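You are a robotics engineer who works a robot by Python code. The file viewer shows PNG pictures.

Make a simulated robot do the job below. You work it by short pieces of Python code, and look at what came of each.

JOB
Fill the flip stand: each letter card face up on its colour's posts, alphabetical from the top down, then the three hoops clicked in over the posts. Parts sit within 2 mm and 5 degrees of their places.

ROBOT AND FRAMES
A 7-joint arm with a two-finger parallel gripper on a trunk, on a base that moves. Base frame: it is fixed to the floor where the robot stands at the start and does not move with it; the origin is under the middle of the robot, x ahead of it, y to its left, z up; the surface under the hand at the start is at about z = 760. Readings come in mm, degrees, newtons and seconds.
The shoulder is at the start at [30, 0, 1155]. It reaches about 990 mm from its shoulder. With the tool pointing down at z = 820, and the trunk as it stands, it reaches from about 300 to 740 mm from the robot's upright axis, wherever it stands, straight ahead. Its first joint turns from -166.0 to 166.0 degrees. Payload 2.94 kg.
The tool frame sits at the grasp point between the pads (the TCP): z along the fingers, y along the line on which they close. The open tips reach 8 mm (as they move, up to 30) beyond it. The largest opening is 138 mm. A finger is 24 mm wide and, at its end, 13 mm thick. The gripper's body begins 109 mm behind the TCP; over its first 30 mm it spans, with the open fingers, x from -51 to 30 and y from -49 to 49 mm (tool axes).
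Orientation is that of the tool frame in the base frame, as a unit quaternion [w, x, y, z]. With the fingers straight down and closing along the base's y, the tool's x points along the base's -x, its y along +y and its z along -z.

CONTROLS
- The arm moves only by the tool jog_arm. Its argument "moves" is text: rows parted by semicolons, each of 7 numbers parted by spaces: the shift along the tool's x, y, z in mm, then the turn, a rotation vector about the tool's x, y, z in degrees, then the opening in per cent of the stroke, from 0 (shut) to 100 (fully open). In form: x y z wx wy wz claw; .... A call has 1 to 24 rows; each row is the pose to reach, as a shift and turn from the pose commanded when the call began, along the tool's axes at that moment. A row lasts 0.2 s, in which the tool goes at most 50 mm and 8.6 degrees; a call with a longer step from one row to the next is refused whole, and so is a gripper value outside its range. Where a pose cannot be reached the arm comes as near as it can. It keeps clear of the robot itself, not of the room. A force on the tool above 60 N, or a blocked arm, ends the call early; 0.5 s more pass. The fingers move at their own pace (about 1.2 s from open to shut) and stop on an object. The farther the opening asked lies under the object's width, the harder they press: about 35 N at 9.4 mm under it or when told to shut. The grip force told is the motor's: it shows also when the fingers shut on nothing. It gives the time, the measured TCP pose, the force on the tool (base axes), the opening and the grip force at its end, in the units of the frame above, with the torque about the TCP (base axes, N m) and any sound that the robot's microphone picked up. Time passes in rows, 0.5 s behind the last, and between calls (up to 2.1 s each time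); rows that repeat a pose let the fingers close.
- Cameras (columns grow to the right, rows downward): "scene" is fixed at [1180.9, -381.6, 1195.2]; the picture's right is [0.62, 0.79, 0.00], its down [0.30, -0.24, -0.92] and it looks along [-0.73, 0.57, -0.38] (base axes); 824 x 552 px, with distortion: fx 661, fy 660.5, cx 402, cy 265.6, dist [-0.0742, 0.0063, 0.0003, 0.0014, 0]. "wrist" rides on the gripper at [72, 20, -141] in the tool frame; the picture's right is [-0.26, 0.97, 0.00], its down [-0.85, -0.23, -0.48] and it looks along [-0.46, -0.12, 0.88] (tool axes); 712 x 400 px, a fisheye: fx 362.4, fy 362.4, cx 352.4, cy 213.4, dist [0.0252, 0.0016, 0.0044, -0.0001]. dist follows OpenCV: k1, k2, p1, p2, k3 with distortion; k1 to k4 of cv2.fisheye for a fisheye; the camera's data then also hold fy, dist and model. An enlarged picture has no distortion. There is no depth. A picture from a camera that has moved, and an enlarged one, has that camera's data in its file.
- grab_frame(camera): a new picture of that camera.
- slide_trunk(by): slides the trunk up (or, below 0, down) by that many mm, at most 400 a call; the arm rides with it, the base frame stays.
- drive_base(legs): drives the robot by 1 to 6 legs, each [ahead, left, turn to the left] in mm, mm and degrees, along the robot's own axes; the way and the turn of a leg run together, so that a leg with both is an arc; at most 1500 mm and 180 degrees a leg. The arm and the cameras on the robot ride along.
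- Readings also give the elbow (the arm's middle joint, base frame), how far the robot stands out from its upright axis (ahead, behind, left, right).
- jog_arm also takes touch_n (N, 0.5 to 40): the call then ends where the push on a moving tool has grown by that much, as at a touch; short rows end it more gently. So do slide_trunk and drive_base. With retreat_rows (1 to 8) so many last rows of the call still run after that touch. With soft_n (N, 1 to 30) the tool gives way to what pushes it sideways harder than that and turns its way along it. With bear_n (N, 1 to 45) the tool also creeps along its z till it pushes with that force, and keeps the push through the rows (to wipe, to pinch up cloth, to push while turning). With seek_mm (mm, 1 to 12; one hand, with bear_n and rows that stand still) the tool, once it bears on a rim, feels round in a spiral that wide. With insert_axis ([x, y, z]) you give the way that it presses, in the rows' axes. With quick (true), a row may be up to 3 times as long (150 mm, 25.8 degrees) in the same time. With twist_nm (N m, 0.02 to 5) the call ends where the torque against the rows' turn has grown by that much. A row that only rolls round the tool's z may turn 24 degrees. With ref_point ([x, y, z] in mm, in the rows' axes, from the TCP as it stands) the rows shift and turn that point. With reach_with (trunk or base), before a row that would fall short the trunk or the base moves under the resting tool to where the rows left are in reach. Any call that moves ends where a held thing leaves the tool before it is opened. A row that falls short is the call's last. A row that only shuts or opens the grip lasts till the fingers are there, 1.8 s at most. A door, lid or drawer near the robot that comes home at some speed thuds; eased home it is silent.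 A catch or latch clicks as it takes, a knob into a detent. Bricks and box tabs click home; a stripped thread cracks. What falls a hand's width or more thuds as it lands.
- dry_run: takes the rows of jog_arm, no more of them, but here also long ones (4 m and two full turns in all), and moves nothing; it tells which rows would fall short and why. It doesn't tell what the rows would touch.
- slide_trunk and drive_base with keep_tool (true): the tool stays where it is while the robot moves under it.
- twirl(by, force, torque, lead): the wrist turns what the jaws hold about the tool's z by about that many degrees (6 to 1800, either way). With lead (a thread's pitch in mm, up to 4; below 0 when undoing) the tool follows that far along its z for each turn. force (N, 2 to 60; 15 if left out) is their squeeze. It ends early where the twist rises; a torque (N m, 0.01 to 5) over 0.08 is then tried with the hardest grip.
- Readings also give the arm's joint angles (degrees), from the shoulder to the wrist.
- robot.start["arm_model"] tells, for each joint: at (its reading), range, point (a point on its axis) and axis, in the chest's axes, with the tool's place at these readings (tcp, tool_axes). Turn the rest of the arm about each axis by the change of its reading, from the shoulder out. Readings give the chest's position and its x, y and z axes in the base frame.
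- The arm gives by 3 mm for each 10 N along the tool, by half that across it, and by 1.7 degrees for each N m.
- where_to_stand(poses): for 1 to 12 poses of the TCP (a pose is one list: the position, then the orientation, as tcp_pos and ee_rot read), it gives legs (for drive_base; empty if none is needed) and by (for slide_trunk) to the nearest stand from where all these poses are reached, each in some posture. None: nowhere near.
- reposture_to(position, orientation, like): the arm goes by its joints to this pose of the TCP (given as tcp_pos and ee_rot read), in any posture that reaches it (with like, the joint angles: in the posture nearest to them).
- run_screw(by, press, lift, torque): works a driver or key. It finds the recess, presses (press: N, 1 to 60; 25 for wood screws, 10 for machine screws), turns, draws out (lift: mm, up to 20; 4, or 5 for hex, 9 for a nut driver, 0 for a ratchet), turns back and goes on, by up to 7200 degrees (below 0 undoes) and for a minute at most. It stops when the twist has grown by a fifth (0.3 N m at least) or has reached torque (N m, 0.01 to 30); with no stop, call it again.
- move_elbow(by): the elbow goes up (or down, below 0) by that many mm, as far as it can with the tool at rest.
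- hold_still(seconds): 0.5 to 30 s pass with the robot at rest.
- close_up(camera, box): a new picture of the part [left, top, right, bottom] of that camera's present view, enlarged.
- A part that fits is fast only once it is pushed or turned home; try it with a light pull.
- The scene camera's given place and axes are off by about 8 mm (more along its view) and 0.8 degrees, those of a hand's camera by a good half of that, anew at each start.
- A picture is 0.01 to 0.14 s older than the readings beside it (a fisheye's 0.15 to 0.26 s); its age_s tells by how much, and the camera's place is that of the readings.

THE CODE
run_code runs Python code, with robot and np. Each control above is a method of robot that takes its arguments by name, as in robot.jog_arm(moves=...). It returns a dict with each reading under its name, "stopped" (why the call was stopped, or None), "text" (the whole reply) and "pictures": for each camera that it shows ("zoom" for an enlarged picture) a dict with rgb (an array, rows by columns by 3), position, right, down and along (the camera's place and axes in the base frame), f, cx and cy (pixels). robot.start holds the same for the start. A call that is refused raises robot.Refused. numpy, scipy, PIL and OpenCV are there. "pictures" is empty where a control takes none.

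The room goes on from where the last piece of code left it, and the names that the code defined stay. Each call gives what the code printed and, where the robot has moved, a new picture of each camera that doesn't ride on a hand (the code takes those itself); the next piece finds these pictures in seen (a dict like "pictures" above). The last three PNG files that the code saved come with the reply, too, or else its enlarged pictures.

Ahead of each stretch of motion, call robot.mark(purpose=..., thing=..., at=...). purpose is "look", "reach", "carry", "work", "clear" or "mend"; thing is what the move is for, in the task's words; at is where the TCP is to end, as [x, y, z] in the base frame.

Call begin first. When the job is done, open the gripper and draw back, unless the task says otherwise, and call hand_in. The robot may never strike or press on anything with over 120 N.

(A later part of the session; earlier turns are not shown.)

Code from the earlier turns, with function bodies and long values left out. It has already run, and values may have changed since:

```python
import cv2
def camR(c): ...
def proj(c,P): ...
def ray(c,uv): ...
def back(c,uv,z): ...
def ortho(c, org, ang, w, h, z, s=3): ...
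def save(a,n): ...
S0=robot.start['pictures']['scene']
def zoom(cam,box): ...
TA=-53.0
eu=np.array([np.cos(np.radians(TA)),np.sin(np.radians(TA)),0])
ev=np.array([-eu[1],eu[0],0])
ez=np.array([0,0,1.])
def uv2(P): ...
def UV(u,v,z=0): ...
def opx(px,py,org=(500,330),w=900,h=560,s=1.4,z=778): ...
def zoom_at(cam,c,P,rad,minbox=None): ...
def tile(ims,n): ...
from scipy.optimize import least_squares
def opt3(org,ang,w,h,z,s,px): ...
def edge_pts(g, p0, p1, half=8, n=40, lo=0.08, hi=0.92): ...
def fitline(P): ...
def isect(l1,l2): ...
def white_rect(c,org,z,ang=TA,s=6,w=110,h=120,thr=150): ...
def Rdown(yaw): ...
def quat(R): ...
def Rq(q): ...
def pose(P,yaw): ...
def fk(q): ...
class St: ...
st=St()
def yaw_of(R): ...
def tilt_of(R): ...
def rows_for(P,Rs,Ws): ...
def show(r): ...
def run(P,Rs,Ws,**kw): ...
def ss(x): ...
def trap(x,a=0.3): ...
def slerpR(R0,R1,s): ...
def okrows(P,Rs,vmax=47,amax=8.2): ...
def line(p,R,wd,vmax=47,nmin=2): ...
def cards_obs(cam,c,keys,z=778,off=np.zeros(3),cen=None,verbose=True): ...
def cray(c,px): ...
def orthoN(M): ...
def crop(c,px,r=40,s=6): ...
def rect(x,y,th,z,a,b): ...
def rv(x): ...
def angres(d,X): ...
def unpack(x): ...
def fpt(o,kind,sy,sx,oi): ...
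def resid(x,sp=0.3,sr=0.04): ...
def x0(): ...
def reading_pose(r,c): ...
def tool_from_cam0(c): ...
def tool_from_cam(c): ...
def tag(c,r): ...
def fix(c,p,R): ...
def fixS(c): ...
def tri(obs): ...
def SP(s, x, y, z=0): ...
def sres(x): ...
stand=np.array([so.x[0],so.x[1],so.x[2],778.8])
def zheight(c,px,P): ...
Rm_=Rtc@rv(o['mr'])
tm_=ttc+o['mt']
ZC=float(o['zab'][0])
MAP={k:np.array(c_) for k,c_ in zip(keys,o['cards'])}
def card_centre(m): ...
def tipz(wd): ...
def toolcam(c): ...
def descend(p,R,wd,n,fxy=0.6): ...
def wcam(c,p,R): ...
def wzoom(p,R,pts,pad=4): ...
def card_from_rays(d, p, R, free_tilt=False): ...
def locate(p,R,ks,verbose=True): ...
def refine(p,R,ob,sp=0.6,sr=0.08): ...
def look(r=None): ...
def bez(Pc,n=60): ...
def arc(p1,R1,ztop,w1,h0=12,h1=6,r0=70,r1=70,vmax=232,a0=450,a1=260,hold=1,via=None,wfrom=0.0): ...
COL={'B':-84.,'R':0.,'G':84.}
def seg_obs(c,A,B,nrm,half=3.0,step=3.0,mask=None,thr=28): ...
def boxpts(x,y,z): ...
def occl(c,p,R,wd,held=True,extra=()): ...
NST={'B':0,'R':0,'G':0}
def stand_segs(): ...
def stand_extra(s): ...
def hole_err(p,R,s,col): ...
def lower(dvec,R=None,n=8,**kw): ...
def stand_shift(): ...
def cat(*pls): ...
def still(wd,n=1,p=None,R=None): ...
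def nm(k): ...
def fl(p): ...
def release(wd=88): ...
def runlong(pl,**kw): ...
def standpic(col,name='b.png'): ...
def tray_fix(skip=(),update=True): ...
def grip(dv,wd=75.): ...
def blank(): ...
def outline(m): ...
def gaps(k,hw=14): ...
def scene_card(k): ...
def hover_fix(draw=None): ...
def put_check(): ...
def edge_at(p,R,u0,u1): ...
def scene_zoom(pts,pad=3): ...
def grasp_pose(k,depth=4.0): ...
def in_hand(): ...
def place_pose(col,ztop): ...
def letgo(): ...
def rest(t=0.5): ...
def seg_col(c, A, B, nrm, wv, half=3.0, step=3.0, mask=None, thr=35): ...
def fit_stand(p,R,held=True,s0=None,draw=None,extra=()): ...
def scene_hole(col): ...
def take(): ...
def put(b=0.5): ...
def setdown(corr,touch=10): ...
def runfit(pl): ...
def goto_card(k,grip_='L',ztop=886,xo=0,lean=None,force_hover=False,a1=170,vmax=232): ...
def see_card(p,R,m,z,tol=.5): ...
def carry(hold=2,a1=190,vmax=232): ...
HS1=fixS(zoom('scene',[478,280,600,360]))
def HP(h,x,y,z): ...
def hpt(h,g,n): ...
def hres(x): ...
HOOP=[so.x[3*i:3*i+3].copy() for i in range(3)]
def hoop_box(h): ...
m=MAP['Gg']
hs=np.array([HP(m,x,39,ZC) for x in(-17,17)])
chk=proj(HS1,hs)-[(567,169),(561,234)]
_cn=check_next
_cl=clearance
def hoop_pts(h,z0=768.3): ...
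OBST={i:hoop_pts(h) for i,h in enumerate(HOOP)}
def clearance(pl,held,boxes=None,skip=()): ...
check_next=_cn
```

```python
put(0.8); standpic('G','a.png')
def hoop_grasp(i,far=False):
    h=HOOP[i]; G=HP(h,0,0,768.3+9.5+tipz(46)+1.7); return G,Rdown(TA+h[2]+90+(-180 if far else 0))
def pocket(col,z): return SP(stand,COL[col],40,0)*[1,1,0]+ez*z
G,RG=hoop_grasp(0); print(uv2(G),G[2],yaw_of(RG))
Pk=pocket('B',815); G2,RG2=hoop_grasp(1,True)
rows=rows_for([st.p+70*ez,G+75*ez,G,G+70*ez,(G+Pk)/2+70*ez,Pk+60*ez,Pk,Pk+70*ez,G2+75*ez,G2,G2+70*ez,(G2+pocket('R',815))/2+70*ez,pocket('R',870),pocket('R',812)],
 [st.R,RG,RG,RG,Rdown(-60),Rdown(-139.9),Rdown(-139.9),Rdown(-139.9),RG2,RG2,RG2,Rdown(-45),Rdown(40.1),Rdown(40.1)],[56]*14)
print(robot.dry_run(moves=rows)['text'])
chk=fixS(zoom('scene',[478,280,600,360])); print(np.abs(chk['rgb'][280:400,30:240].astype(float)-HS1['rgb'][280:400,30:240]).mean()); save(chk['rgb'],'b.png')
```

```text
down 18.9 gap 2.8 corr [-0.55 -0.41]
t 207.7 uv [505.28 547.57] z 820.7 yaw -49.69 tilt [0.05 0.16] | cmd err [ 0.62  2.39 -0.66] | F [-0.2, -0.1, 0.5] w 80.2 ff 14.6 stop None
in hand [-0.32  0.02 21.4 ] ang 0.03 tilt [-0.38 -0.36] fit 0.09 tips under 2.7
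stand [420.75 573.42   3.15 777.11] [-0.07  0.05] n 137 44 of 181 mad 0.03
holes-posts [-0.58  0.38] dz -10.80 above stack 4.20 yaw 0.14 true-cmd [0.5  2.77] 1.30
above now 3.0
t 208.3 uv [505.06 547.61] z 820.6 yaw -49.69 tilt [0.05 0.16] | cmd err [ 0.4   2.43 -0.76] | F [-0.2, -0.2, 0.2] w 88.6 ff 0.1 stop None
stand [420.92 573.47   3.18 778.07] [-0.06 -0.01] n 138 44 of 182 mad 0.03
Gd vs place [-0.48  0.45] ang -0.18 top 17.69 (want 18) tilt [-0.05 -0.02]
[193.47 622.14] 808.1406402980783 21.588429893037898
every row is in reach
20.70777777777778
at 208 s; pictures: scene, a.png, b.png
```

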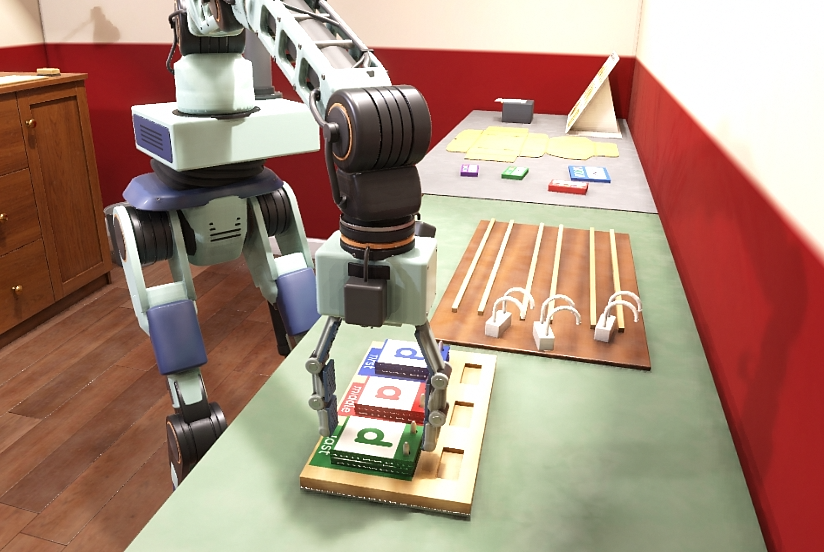

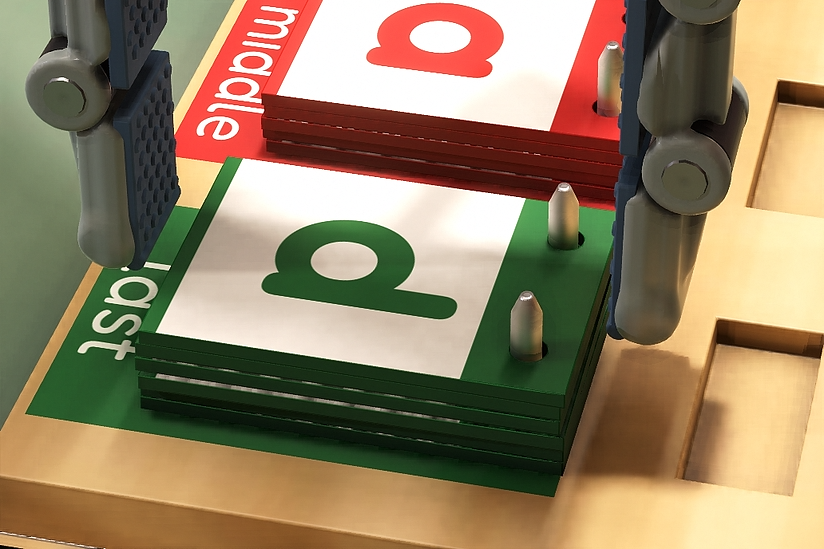

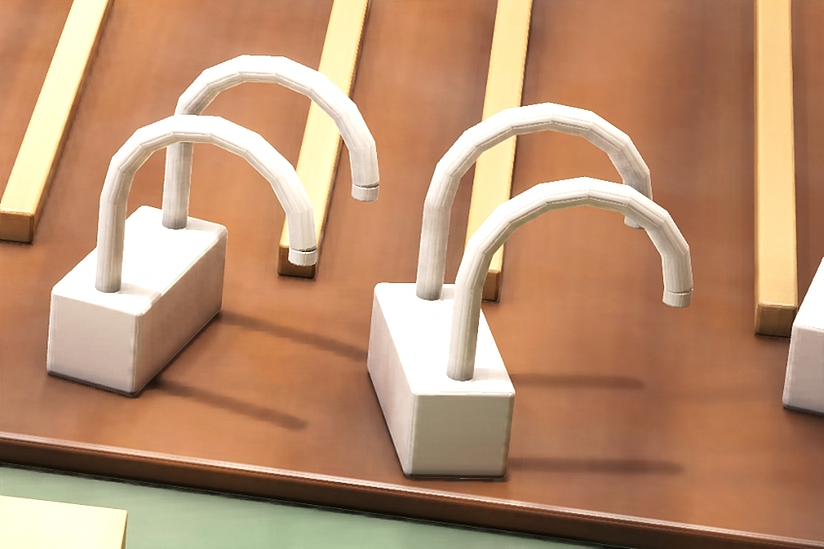

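```python
def arc2(p1,R1,ztop,w1,rot=(0.,1.),**kw):
    # like arc, but the turn is spread over the given part of the way and may be a half turn
    return arc(p1,R1,ztop,w1,**kw)
st.k='hoop'; st.hi=0
FF=UV(-1.0,-1.8,-0.3)
pl=arc(G+FF,RG,893,62,h0=25,h1=55,r0=90,r1=35,a1=170,hold=2,wfrom=.2)
print(len(pl[0]),clearance(pl,False),clearance(pl,False,skip=(0,)))
assert clearance(pl,False)>5.5 and clearance(pl,False,skip=(0,))>14
robot.mark(purpose='reach',thing='first hoop',at=fl(G))
runlong(pl); pg,Rg=look(); print('read-G',uv2(pg-G),(pg-G)[2])
c=wcam(zoom('wrist',[240,110,460,330]),pg,Rg)
def draw_hoop(c,F,name=None):
    im=c['rgb'].copy(); a,b,H=23,10,19
    E=[((x0,y0,z0),(x1,y1,z1)) for (x0,y0,z0) in boxpts((-a,a),(-b,b),(0,H)) for (x1,y1,z1) in boxpts((-a,a),(-b,b),(0,H)) if (x0<x1)+(y0<y1)+(z0<z1)==1 and (x0!=x1)+(y0!=y1)+(z0!=z1)==1]
    for A,B in E:
        q=(proj(c,[F(*A),F(*B)])*16).astype(int); cv2.line(im,tuple(map(int,q[0])),tuple(map(int,q[1])),(255,0,255),1,cv2.LINE_AA,4)
    for x in(-17,17):
        for P in(F(x,0,H),F(x,40,36)): cv2.circle(im,tuple(map(int,proj(c,P)*16)),40,(0,160,255),-1,cv2.LINE_AA,4)
    if name: save(im,name)
    return im
save(np.hstack([c['rgb'],draw_hoop(c,lambda x,y,z:HP(HOOP[0],x,y,768.3+z))]),'a.png')
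save(zoom('scene',[440,270,580,363])['rgb'],'b.png')
```

```text
18 7.514309677438803 37.2986826628371
t 212.0 uv [192.53 621.22] z 807.3 yaw 21.68 tilt [0.15 0.05] | cmd err [ 0.06  0.88 -0.54] | F [0.2, -0.2, 0.1] w 62.5 ff 0.0 stop None
read-G [-0.61 -0.56] -0.8799312536043544
at 212 s; pictures: scene, a.png, b.png
```

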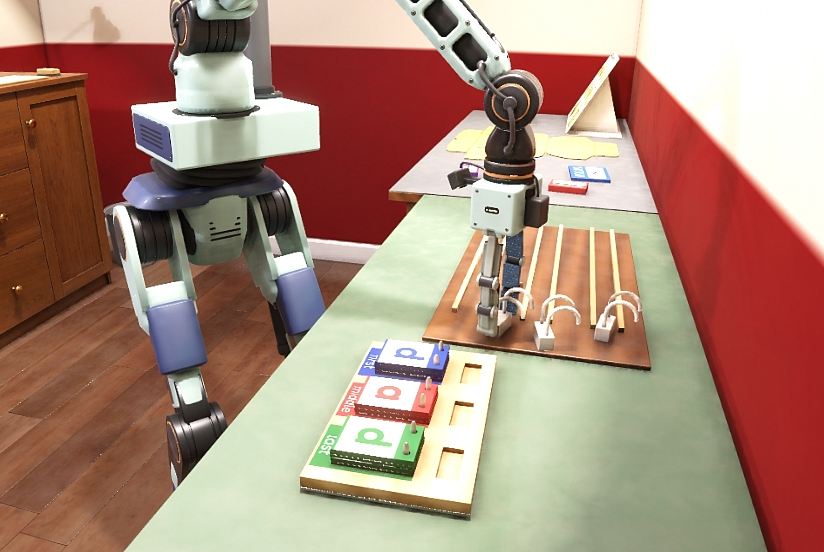

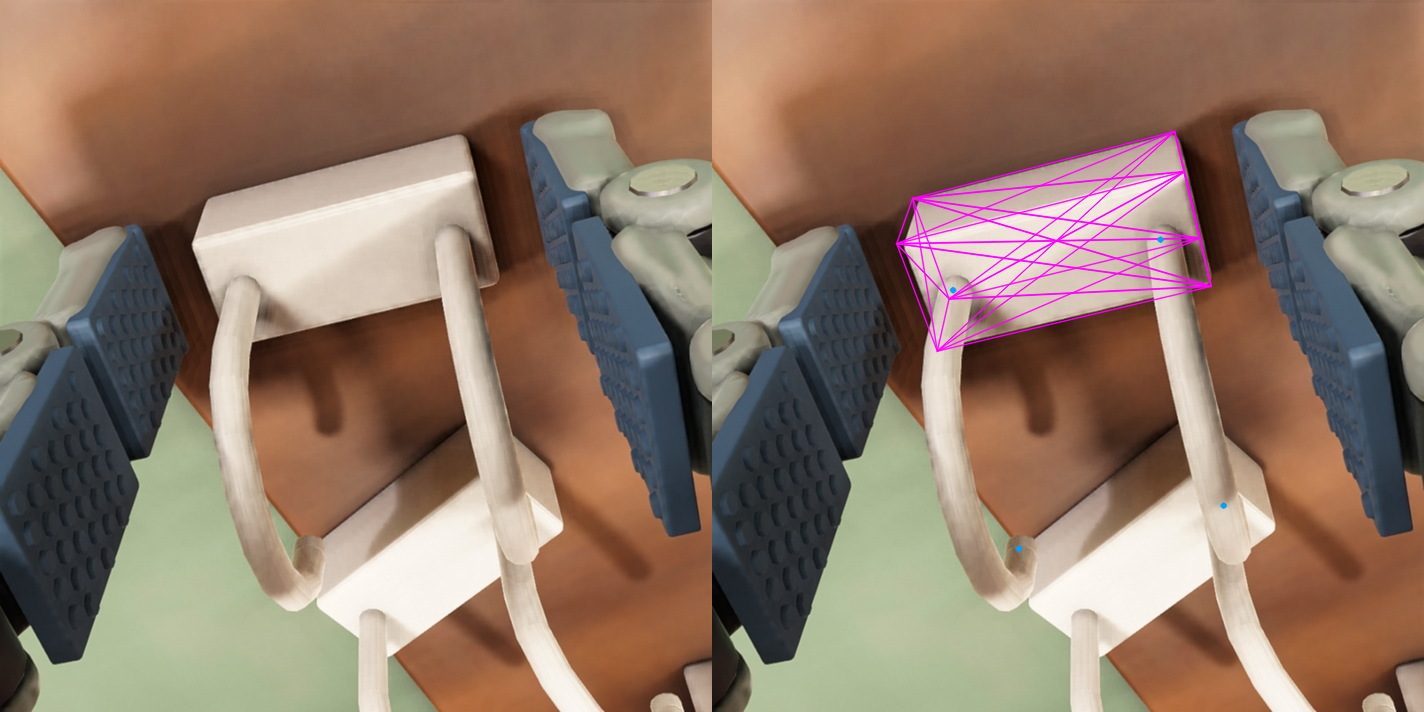

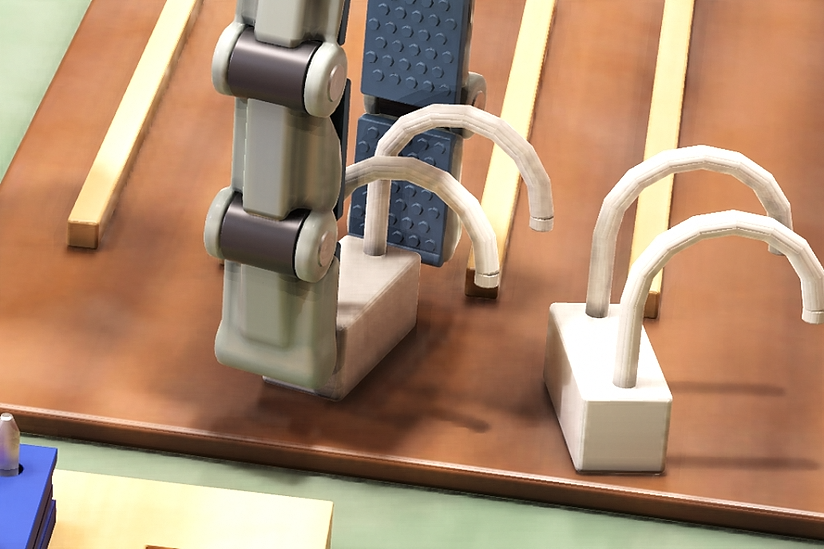

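```python
def draw_hoop(c,F,name=None):
    im=c['rgb'].copy(); a,b,H=23,10,19; V=boxpts((-a,a),(-b,b),(0,H))
    for i in range(8):
        for j in range(i):
            if (V[i]!=V[j]).sum()==1:
                q=(proj(c,[F(*V[i]),F(*V[j])])*16).astype(int); cv2.line(im,tuple(map(int,q[0])),tuple(map(int,q[1])),(255,0,255),1,cv2.LINE_AA,4)
    for x in(-17,17):
        for P in(F(x,0,H),F(x,40,36)): cv2.circle(im,tuple(map(int,proj(c,P)*16)),40,(0,160,255),-1,cv2.LINE_AA,4)
    if name: save(im,name)
    return im
r=grip(np.zeros(3),35.)
pg,Rg=look()
# hoop frame in the tool: origin = middle of the block's underside
HPt=(HP(HOOP[0],0,0,768.3)-pg)@Rg; print(HPt)
def hoop_axes(far): return np.array([[0,-1,0],[-1,0,0],[0,0,-1.]]).T if not far else np.array([[0,1,0],[1,0,0],[0,0,-1.]]).T
ct=toolcam(zoom('wrist',[285,135,405,255])); hA=hoop_axes(False)
save(np.hstack([ct['rgb'],draw_hoop(ct,lambda x,y,z:np.array([HPt[0],0,HPt[2]])+hA@[x,y,z])]),'a.png')
save(zoom('scene',[440,270,580,363])['rgb'],'b.png')
```

```text
t 213.2 uv [192.53 621.22] z 807.4 yaw 21.68 tilt [0.15 0.05] | cmd err [ 0.06  0.88 -0.44] | F [-0.1, 0.6, -0.2] w 45.9 ff 33.5 stop None
[-0.61 -0.31 39.03]
at 213 s; pictures: scene, a.png, b.png
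```

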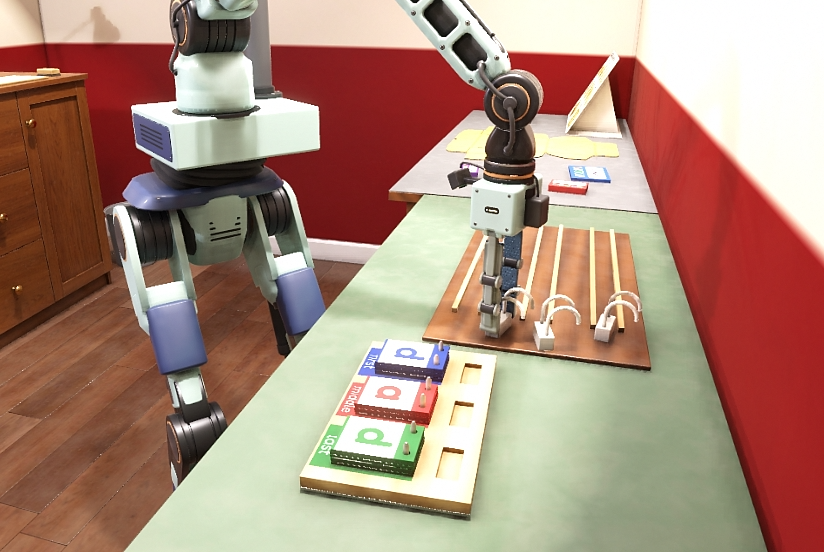

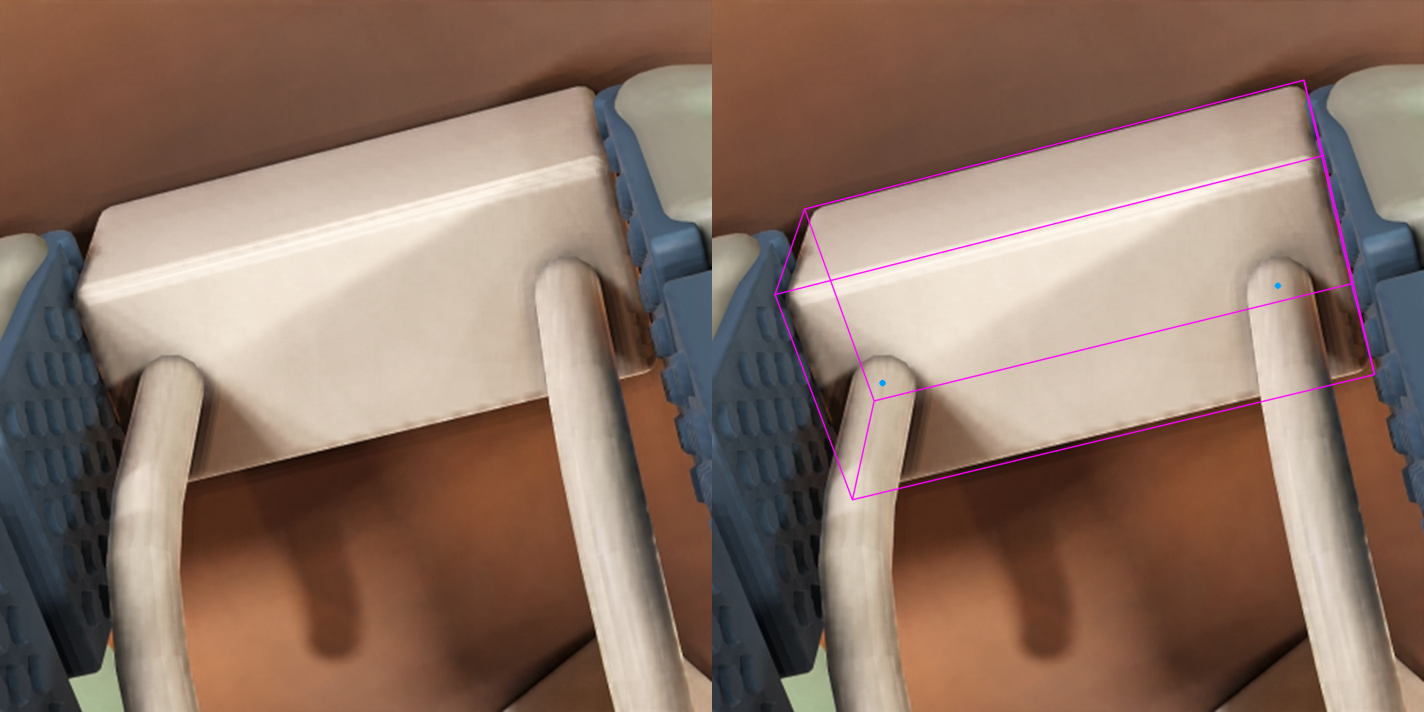

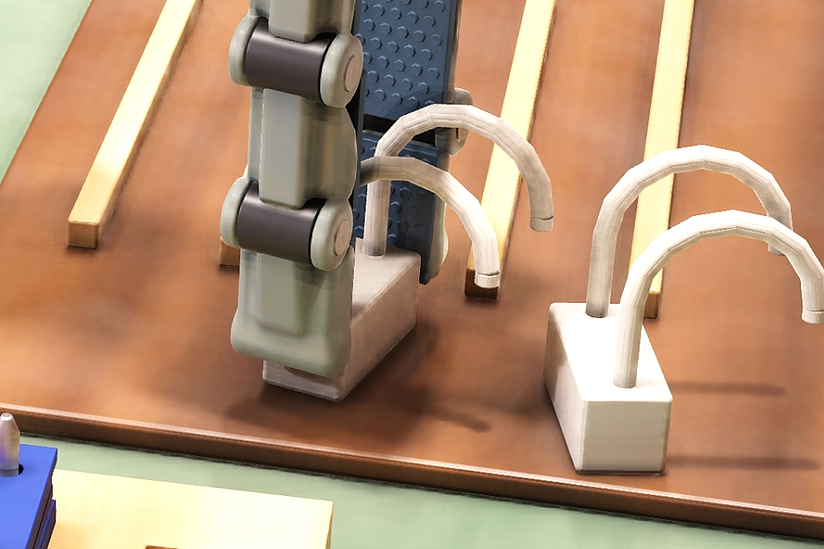

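```python
st.ho=np.array([-0.5,0,39.0]); st.hA=hA
def stack_pts():
    P=[]
    for k,X in COL.items():
        P+=[SP(stand,X+x,y,3*NST[k]) for x in np.linspace(-28,28,12) for y in np.linspace(-71,9,14)]
        P+=[SP(stand,X+x+a,b,z) for x in(-17,17) for a,b in((3,0),(-3,0),(0,3),(0,-3)) for z in(20,25,30)]
    return np.array(P)
OBST['stacks']=stack_pts()
def hoop_boxes():
    out=[]
    for lo,hi in (((-23,-10,0),(23,10,19)),((-20,-3,19),(20,43,62))):
        if lo[2]==19: parts=[((-20,-3,19),(20,3,62)),((-20,3,36),(20,43,62))]
        else: parts=[(lo,hi)]
        for l,h in parts:
            a=st.ho+st.hA@np.array(l); b=st.ho+st.hA@np.array(h); out.append((np.minimum(a,b),np.maximum(a,b)))
    return out
def pocket_pose(col,zb,yaw):
    R=Rdown(yaw); return pocket(col,zb)-R@st.ho,R
def turn_path(p1,yaw0,yaw1,ztop,n=24,up=(0,5),dn=(16,24),xy=(2,21),rot=(1,24),w=None):
    i=np.arange(1,n+1); f=lambda ab:(i-ab[0])/(ab[1]-ab[0]); p0=st.p
    P=p0+np.outer(ss(f(xy)),(p1-p0)*[1,1,0]); P[:,2]=p0[2]+(ztop-p0[2])*ss(f(up))+(p1[2]-ztop)*ss(f(dn))
    Rs=[Rdown(yaw0+(yaw1-yaw0)*s) for s in trap(f(rot),.15)]
    return P,Rs,np.full(n,st.w if w is None else w)
YF=TA+stand[2]+90-180+0.0
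PH,RH=pocket_pose('B',stand[3]+5,YF); PH=PH-UV(0.6,2.0)
pl=turn_path(PH,yaw_of(st.R),YF,st.p[2]+45)
print(okrows(pl[0],pl[1],49.5,8.55),clearance(pl,True,hoop_boxes(),skip=(0,)),robot.dry_run(moves=rows_for(*pl))['text'])
assert okrows(pl[0],pl[1],49.5,8.55) and clearance(pl,True,hoop_boxes(),skip=(0,))>6
robot.mark(purpose='carry',thing='first hoop',at=fl(PH-11*ez))
r=runlong(pl); print(r['joint angles']); rest(); pg,Rg=look(); save(st.img['rgb'],'a.png')
def pocketpic(col,name='b.png'):
    q=proj(fixS(S0),SP(stand,COL[col],22,25)); z=fixS(zoom('scene',[q[0]-68,q[1]-48,q[0]+68,q[1]+43])); save(z['rgb'],name); return z
zs=pocketpic('B'); ct=toolcam(zoom('wrist',[270,110,420,260])); save(ct['rgb'],'c.png')
```

```text
True 10.469221285491454 every row is in reach
t 218.3 uv [334.83 610.66] z 823.5 yaw -139.76 tilt [0.03 0.11] | cmd err [1.07 2.83 0.7 ] | F [0.6, 0.2, 1.0] w 45.9 ff 32.8 stop None
[-7.4, 62.5, -7.7, 67.7, 9.0, 50.3, 137.7]
t 218.8 uv [334.85 610.52] z 823.7 yaw -139.76 tilt [0.03 0.11] | cmd err [1.09 2.69 0.9 ] | F [0.3, -0.4, -0.6] w 45.9 ff 32.6 stop None
at 219 s; pictures: scene, a.png, b.png, c.png
```

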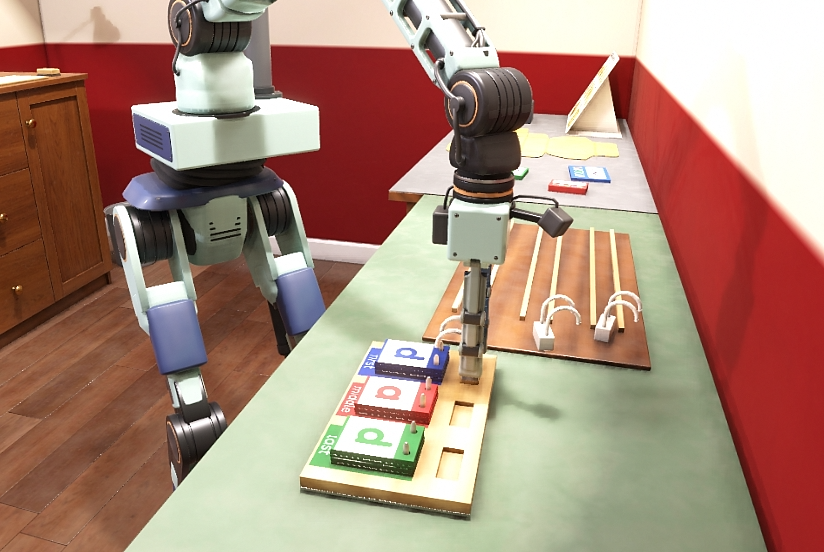

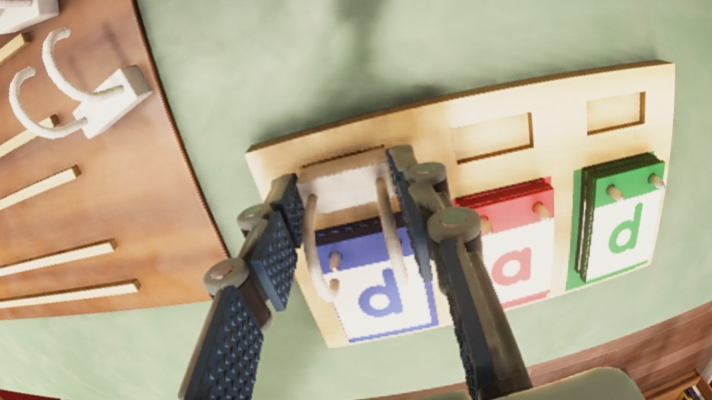

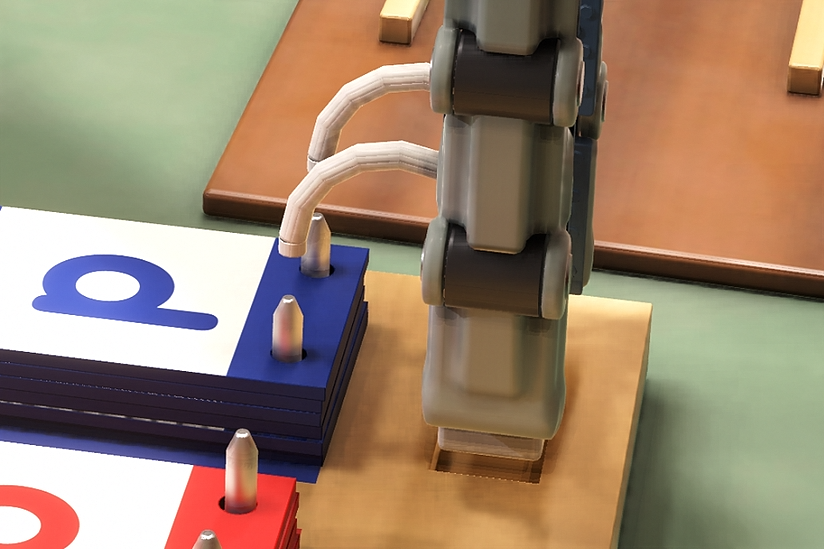

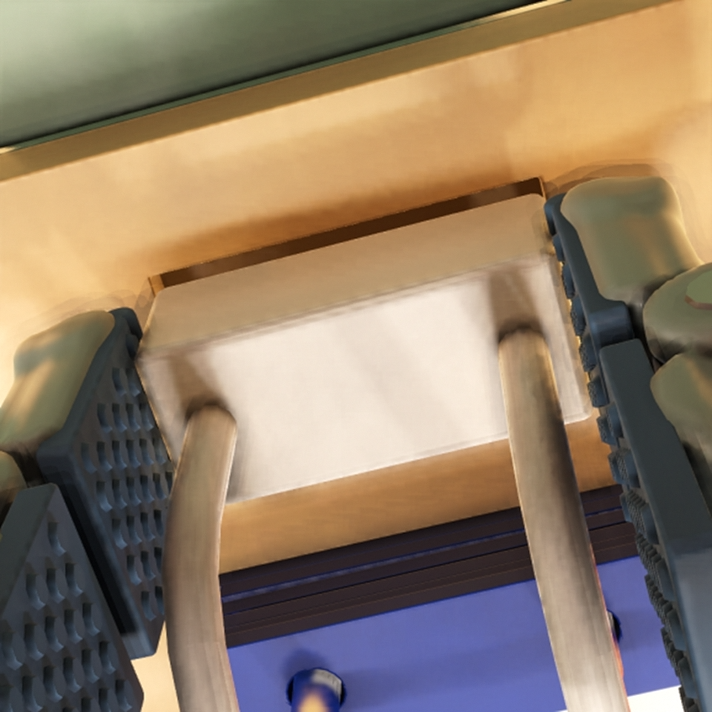

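```python
def draw_stand(c,s,im=None):
    im=c['rgb'].copy() if im is None else im
    for X in COL.values():
        V=[SP(s,X+a,b) for a,b in((-23.5,29.4),(23.5,29.4),(23.5,50.6),(-23.5,50.6))]
        cv2.polylines(im,[(proj(c,V)*16).astype(np.int32)],True,(0,255,0),1,cv2.LINE_AA,4)
        for x in(-17,17): cv2.circle(im,tuple(map(int,proj(c,SP(s,X+x,0,30))*16)),30,(255,0,0),-1,cv2.LINE_AA,4)
    return im
def overlay(c,p,R,s): 
    d=dict(c); d['rgb']=draw_hoop(c,lambda x,y,z:p+R@(st.ho+st.hA@[x,y,z])); return draw_stand(d,s)
cw=wcam(zoom('wrist',[270,110,420,260]),pg,Rg); c2=wcam(zoom('wrist',[440,60,680,240]),pg,Rg)
save(np.hstack([overlay(cw,pg,Rg,stand),overlay(c2,pg,Rg,stand)]),'a.png'); save(overlay(zs,pg,Rg,stand),'b.png'); save(c2['rgb'],'c.png')
```

```text
at 219 s; pictures: a.png, b.png, c.png
```

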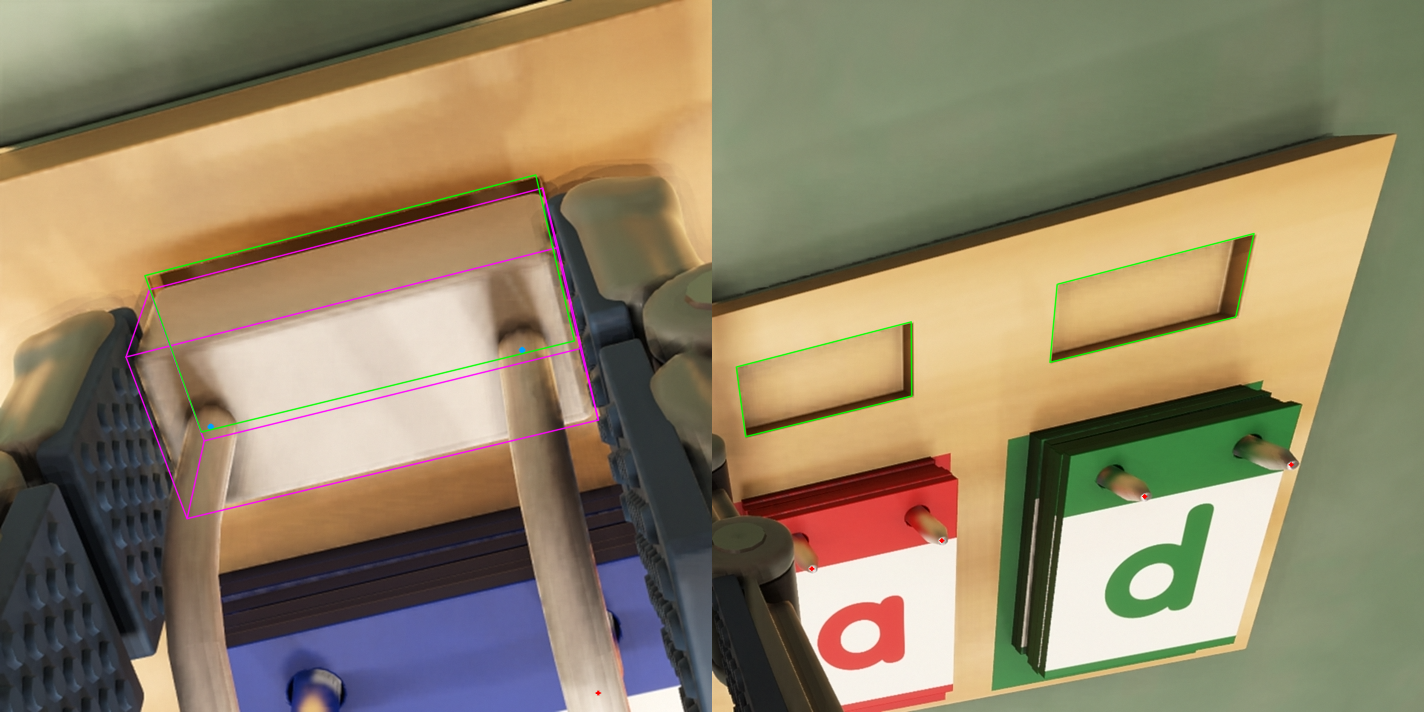

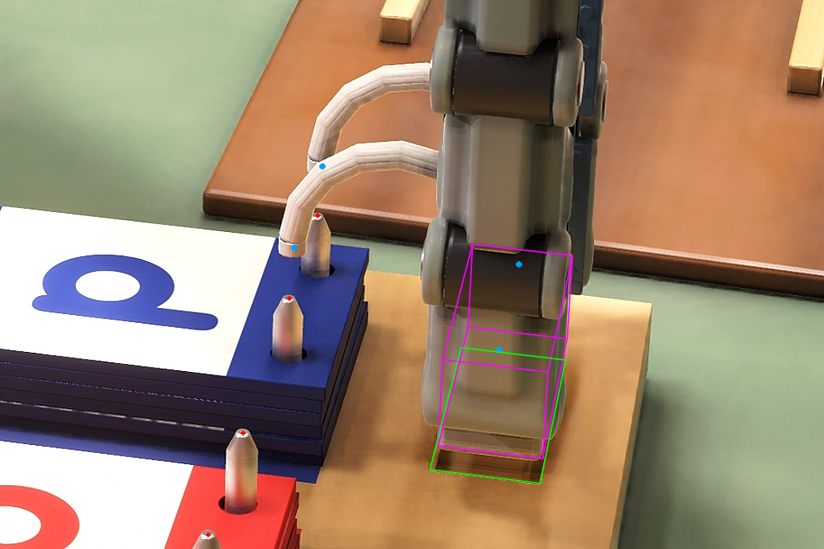

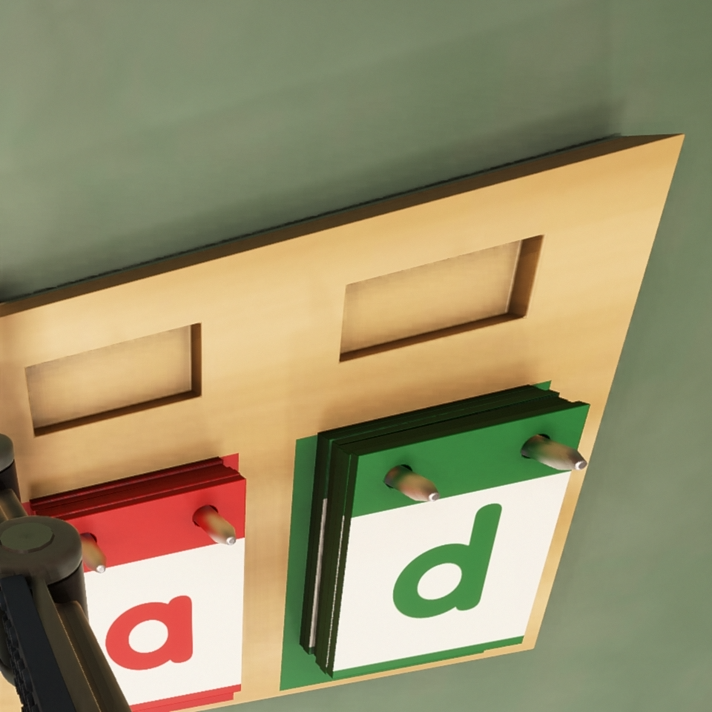

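```python
def fit_pts(obs,p,R):
    cp=p+R@tm_
    def f(x):
        res=[]
        for c,(a,b,z),px in obs:
            d=dict(c); d['right'],d['down'],d['along']=(rv(x[4]*eu+x[5]*ev)@R@Rm_).T
            res.append((proj(d,SP(x[:4],a,b,z))-px)/1.0)
        return np.r_[np.concatenate(res),x[4:]/.15,(x[3]-stand[3])/1.]
    so=least_squares(f,np.r_[stand,0,0]); x=so.x; R2=rv(x[4]*eu+x[5]*ev)@R
    print('stand',x,'max px %.1f'%np.abs(so.fun[:-3]).max()); return x[:4],cp-R2@tm_,R2
def block_err(s,p,R,col):
    E=p+R@st.ho-SP(s,COL[col],40); ye=(yaw_of(R)-TA-90-s[2]+90)%180-90
    tr=p-(SP(s,COL[col],40)-SP(stand,COL[col],40))-st.p
    print('block-pocket',uv2(E),'above top %.2f'%E[2],'yaw %.2f'%ye,'true-cmd',uv2(tr),'%.2f'%tr[2]); return E,ye,tr
obs=[(cw,(-107.5,50.6,0),(148,278)),(cw,(-60.5,50.6,0),(542,177)),(c2,(-23.5,50.6,0),(25,368)),(c2,(23.5,50.6,0),(201,323)),(c2,(23.5,29.4,0),(201,396)),(c2,(-23.5,29.4,0),(34,436)),
(c2,(60.5,50.6,0),(346,285)),(c2,(107.5,50.6,0),(543,235)),(c2,(107.5,29.4,0),(527,317)),(c2,(60.5,29.4,0),(339,362)),(c2,(-17,0,30),(100,569)),(c2,(17,0,30),(231,541)),(c2,(67,0,30),(434,497)),(c2,(101,0,30),(581,465))]
st.ho=np.array([-0.55,0.25,39.0])
s,p_,R_=fit_pts(obs,pg,Rg); E,ye,tr=block_err(s,p_,R_,'B')
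corr=-uv2(E)+0.4*(uv2(tr)-[0.6,2.0]); print(corr)
assert np.abs(corr).max()<2
robot.mark(purpose='carry',thing='first hoop',at=fl(st.p-ez*(E[2]+6)))
d=np.r_[UV(*corr)[:2],-(E[2]+6.5)]; n=10; t=np.arange(1,n+1)/n
P=st.p+np.c_[np.outer(ss(t/.25),d[:2]),t*d[2]]; p_start=st.p.copy()
r=run(P,[st.R]*n,[st.w]*n,touch_n=6); print(r['text'])
pg,Rg=look(); zs=pocketpic('B'); cw=wcam(zoom('wrist',[270,110,420,260]),pg,Rg); save(np.hstack([cw['rgb'],overlay(cw,pg,Rg,stand)]),'a.png'); block_err(stand,pg,Rg,'B')
```

```text
stand [420.83 573.56   3.15 778.85  -0.02   0.03] max px 2.1
block-pocket [0.65 1.18] above top 5.70 yaw 0.07 true-cmd [1.03 3.19] 0.70
[-0.47 -0.7 ]
t 221.0 uv [333.83 609.66] z 812.9 yaw -139.65 tilt [-0.11  0.03] | cmd err [0.54 2.53 2.3 ] | F [0.0, 0.7, 4.8] w 45.9 ff 33.3 stop None
time: 221.0
tcp_pos: [687.8, 100.3, 812.9]
ee_rot: [-0.001, 0.939, 0.345, 0.0]
wrist_force: [0.0, 0.7, 4.8]
wrist_torque: [-0.02, 0.09, -0.03]
width: 45.9
finger_force: 33.3
joint angles: [-7.4, 63.6, -7.7, 67.4, 9.1, 49.7, 137.6]
elbow: [397.6, 105.1, 1288.1]
joints allow a turn about the tool's z of: [50.0, -340.0]
trunk travel left (down, up): [-376.0, 78.0]
robot x, y, heading: [35.8, 68.3, -0.0]
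stands out: [743.0, 283.0, 283.0, 283.0]
chest position: [34.5, 66.2, 1155.4]
chest axes: [[1.0, 0.0, 0.0005], [0.0, 1.0, 0.0], [-0.0005, 0.0, 1.0]]
heard: snap
block-pocket [ 0.27 -0.03] above top -5.31 yaw 0.21 true-cmd [1.18 2.7 ] 1.89
at 221 s; pictures: scene, b.png, a.png
```

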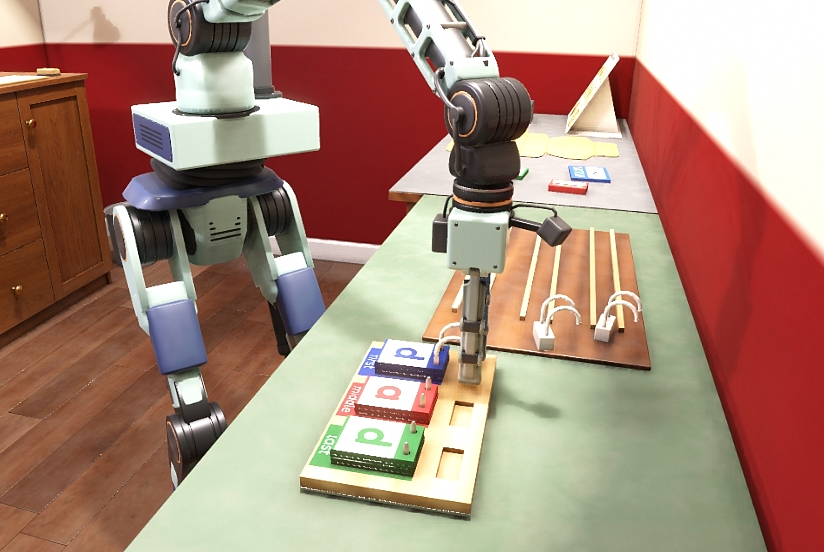

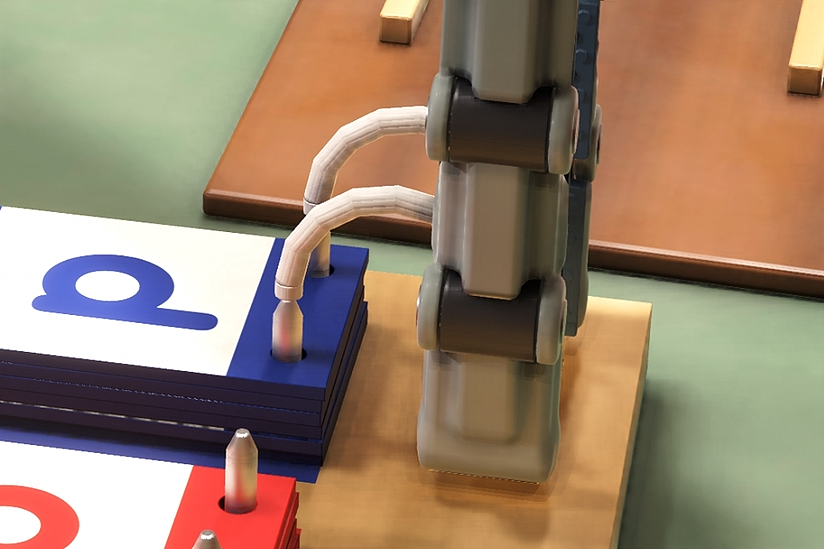

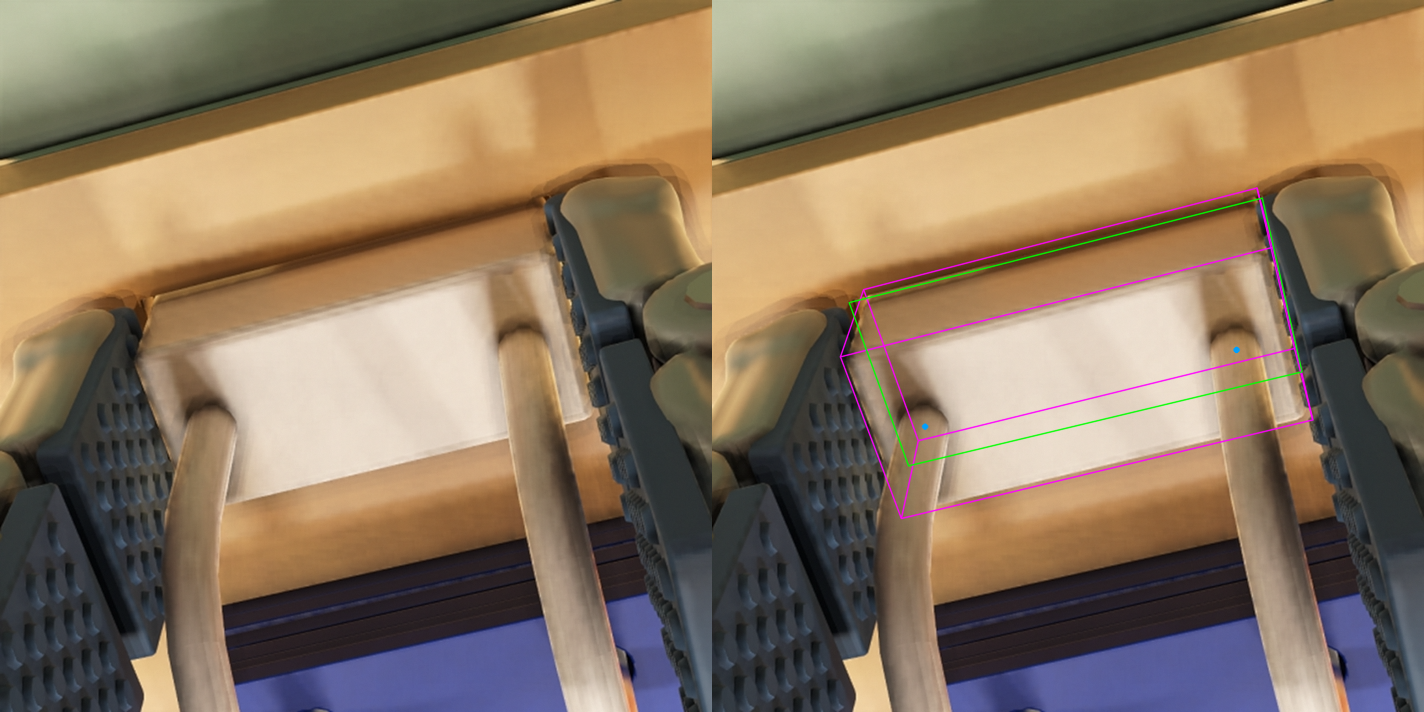

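```python
def pull(name,up):
    robot.mark(purpose='work',thing=name,at=fl(st.p+up*ez)); p0=st.p.copy()
    r=run([p0+up*.6*ez]+[p0+up*ez]*4,[st.R]*5,[st.w]*5); print([l for l in r['text'].split('\n') if 'heard' in l or 'mean' in l or 'force' in l]); return r
r=pull('first hoop',2.7); zs=pocketpic('B')
```

```text
t 222.1 uv [333.83 609.66] z 812.9 yaw -139.65 tilt [-0.11  0.03] | cmd err [ 0.54  2.53 -0.4 ] | F [0.4, -0.2, -0.3] w 45.9 ff 33.0 stop None
['wrist_force: [0.4, -0.2, -0.3]', 'mean force: [0.3, -0.02, 0.28]', 'finger_force: 33.0']
at 222 s; pictures: scene, b.png
```

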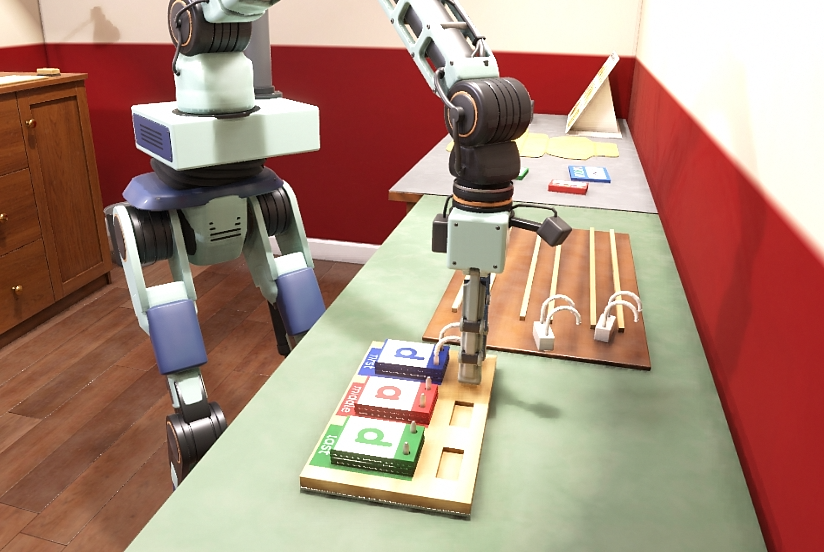

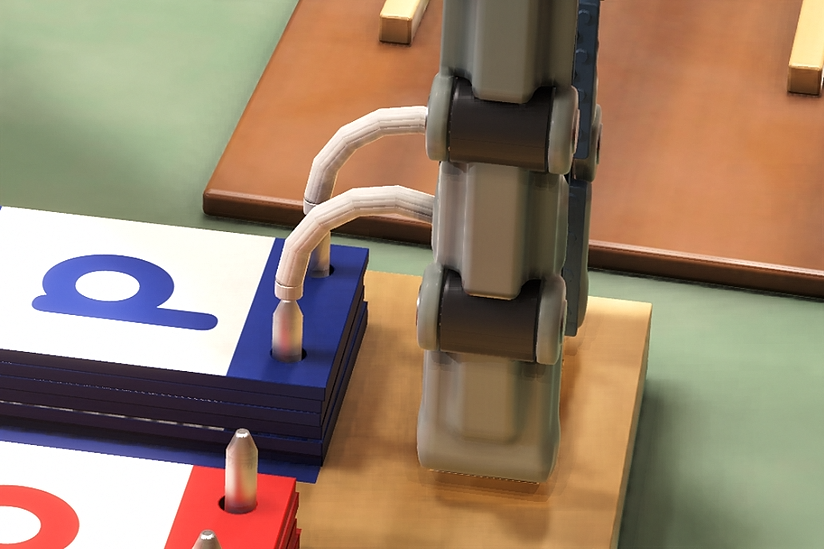

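```python
r=pull('first hoop',1.6); zs=pocketpic('B')
```

```text
t 223.2 uv [333.83 609.66] z 812.9 yaw -139.65 tilt [-0.18 -0.19] | cmd err [ 0.54  2.53 -2.  ] | F [-0.1, -0.2, -4.5] w 45.9 ff 33.0 stop None
['wrist_force: [-0.1, -0.2, -4.5]', 'mean force: [1.07, 0.35, -5.15]', 'finger_force: 33.0']
at 223 s; pictures: scene, b.png
```

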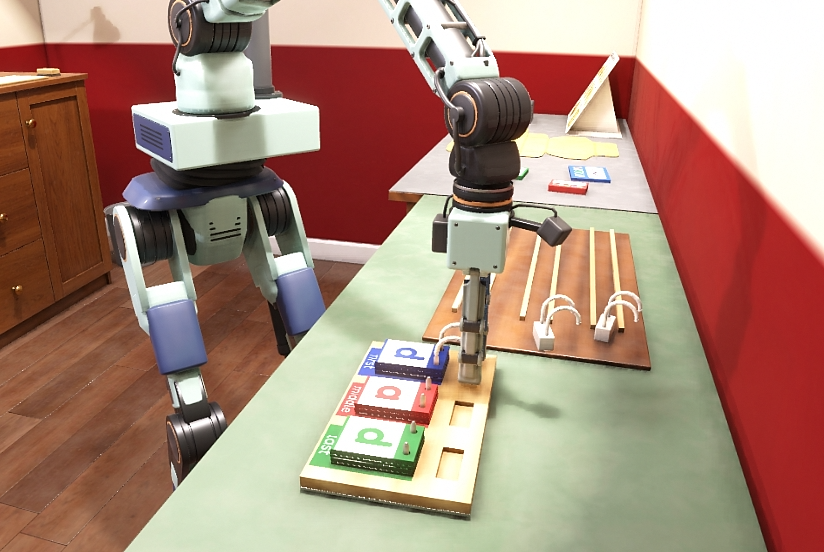

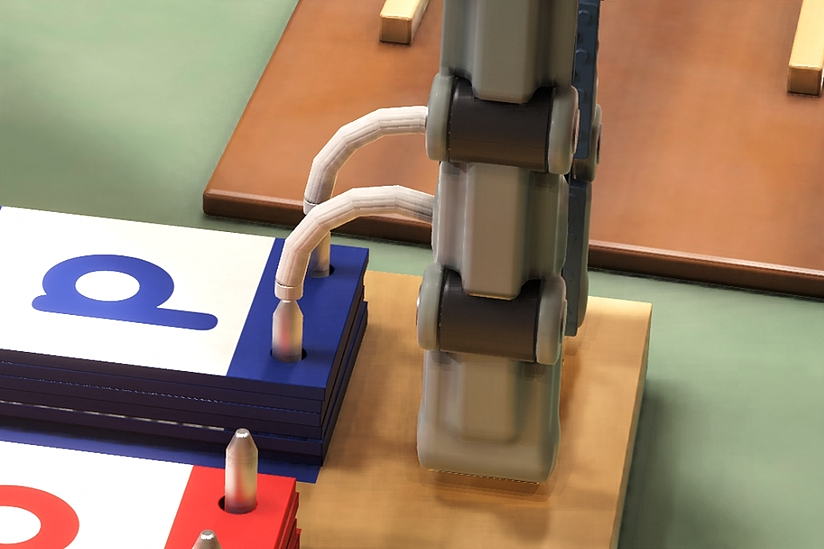

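```python
def placed_hoop_pts(col):
    m=np.r_[uv2(SP(stand,COL[col],40)),stand[2]+180]; return hoop_pts(m,772.8)
robot.mark(purpose='clear',thing='first hoop',at=fl(st.p)); run(*still(62))
OBST.pop(0); OBST['B']=placed_hoop_pts('B')
G,RG=hoop_grasp(1,True); FF=UV(-0.8,-1.5,-0.2)
pl=arc(G+FF,RG,893,62,h0=50,h1=55,r0=35,r1=35,a1=170,hold=2,wfrom=.2)
print(len(pl[0]),clearance(pl,False),clearance(pl,False,skip=(1,'B')))
assert clearance(pl,False)>5.5 and clearance(pl,False,skip=(1,'B'))>10
chk=fixS(zoom('scene',[478,280,600,360])); save(np.hstack([chk['rgb'],draw_hoop(chk,lambda x,y,z:HP(HOOP[1],x,y,768.3+z))]),'a.png')
```

```text
t 224.4 uv [333.89 609.74] z 813.0 yaw -139.65 tilt [-0.14 -0.08] | cmd err [ 0.6   2.61 -1.9 ] | F [-0.6, -0.2, -0.1] w 61.4 ff 0.1 stop None
13 5.81740648121736 15.959003381036412
at 224 s; pictures: scene, a.png
```

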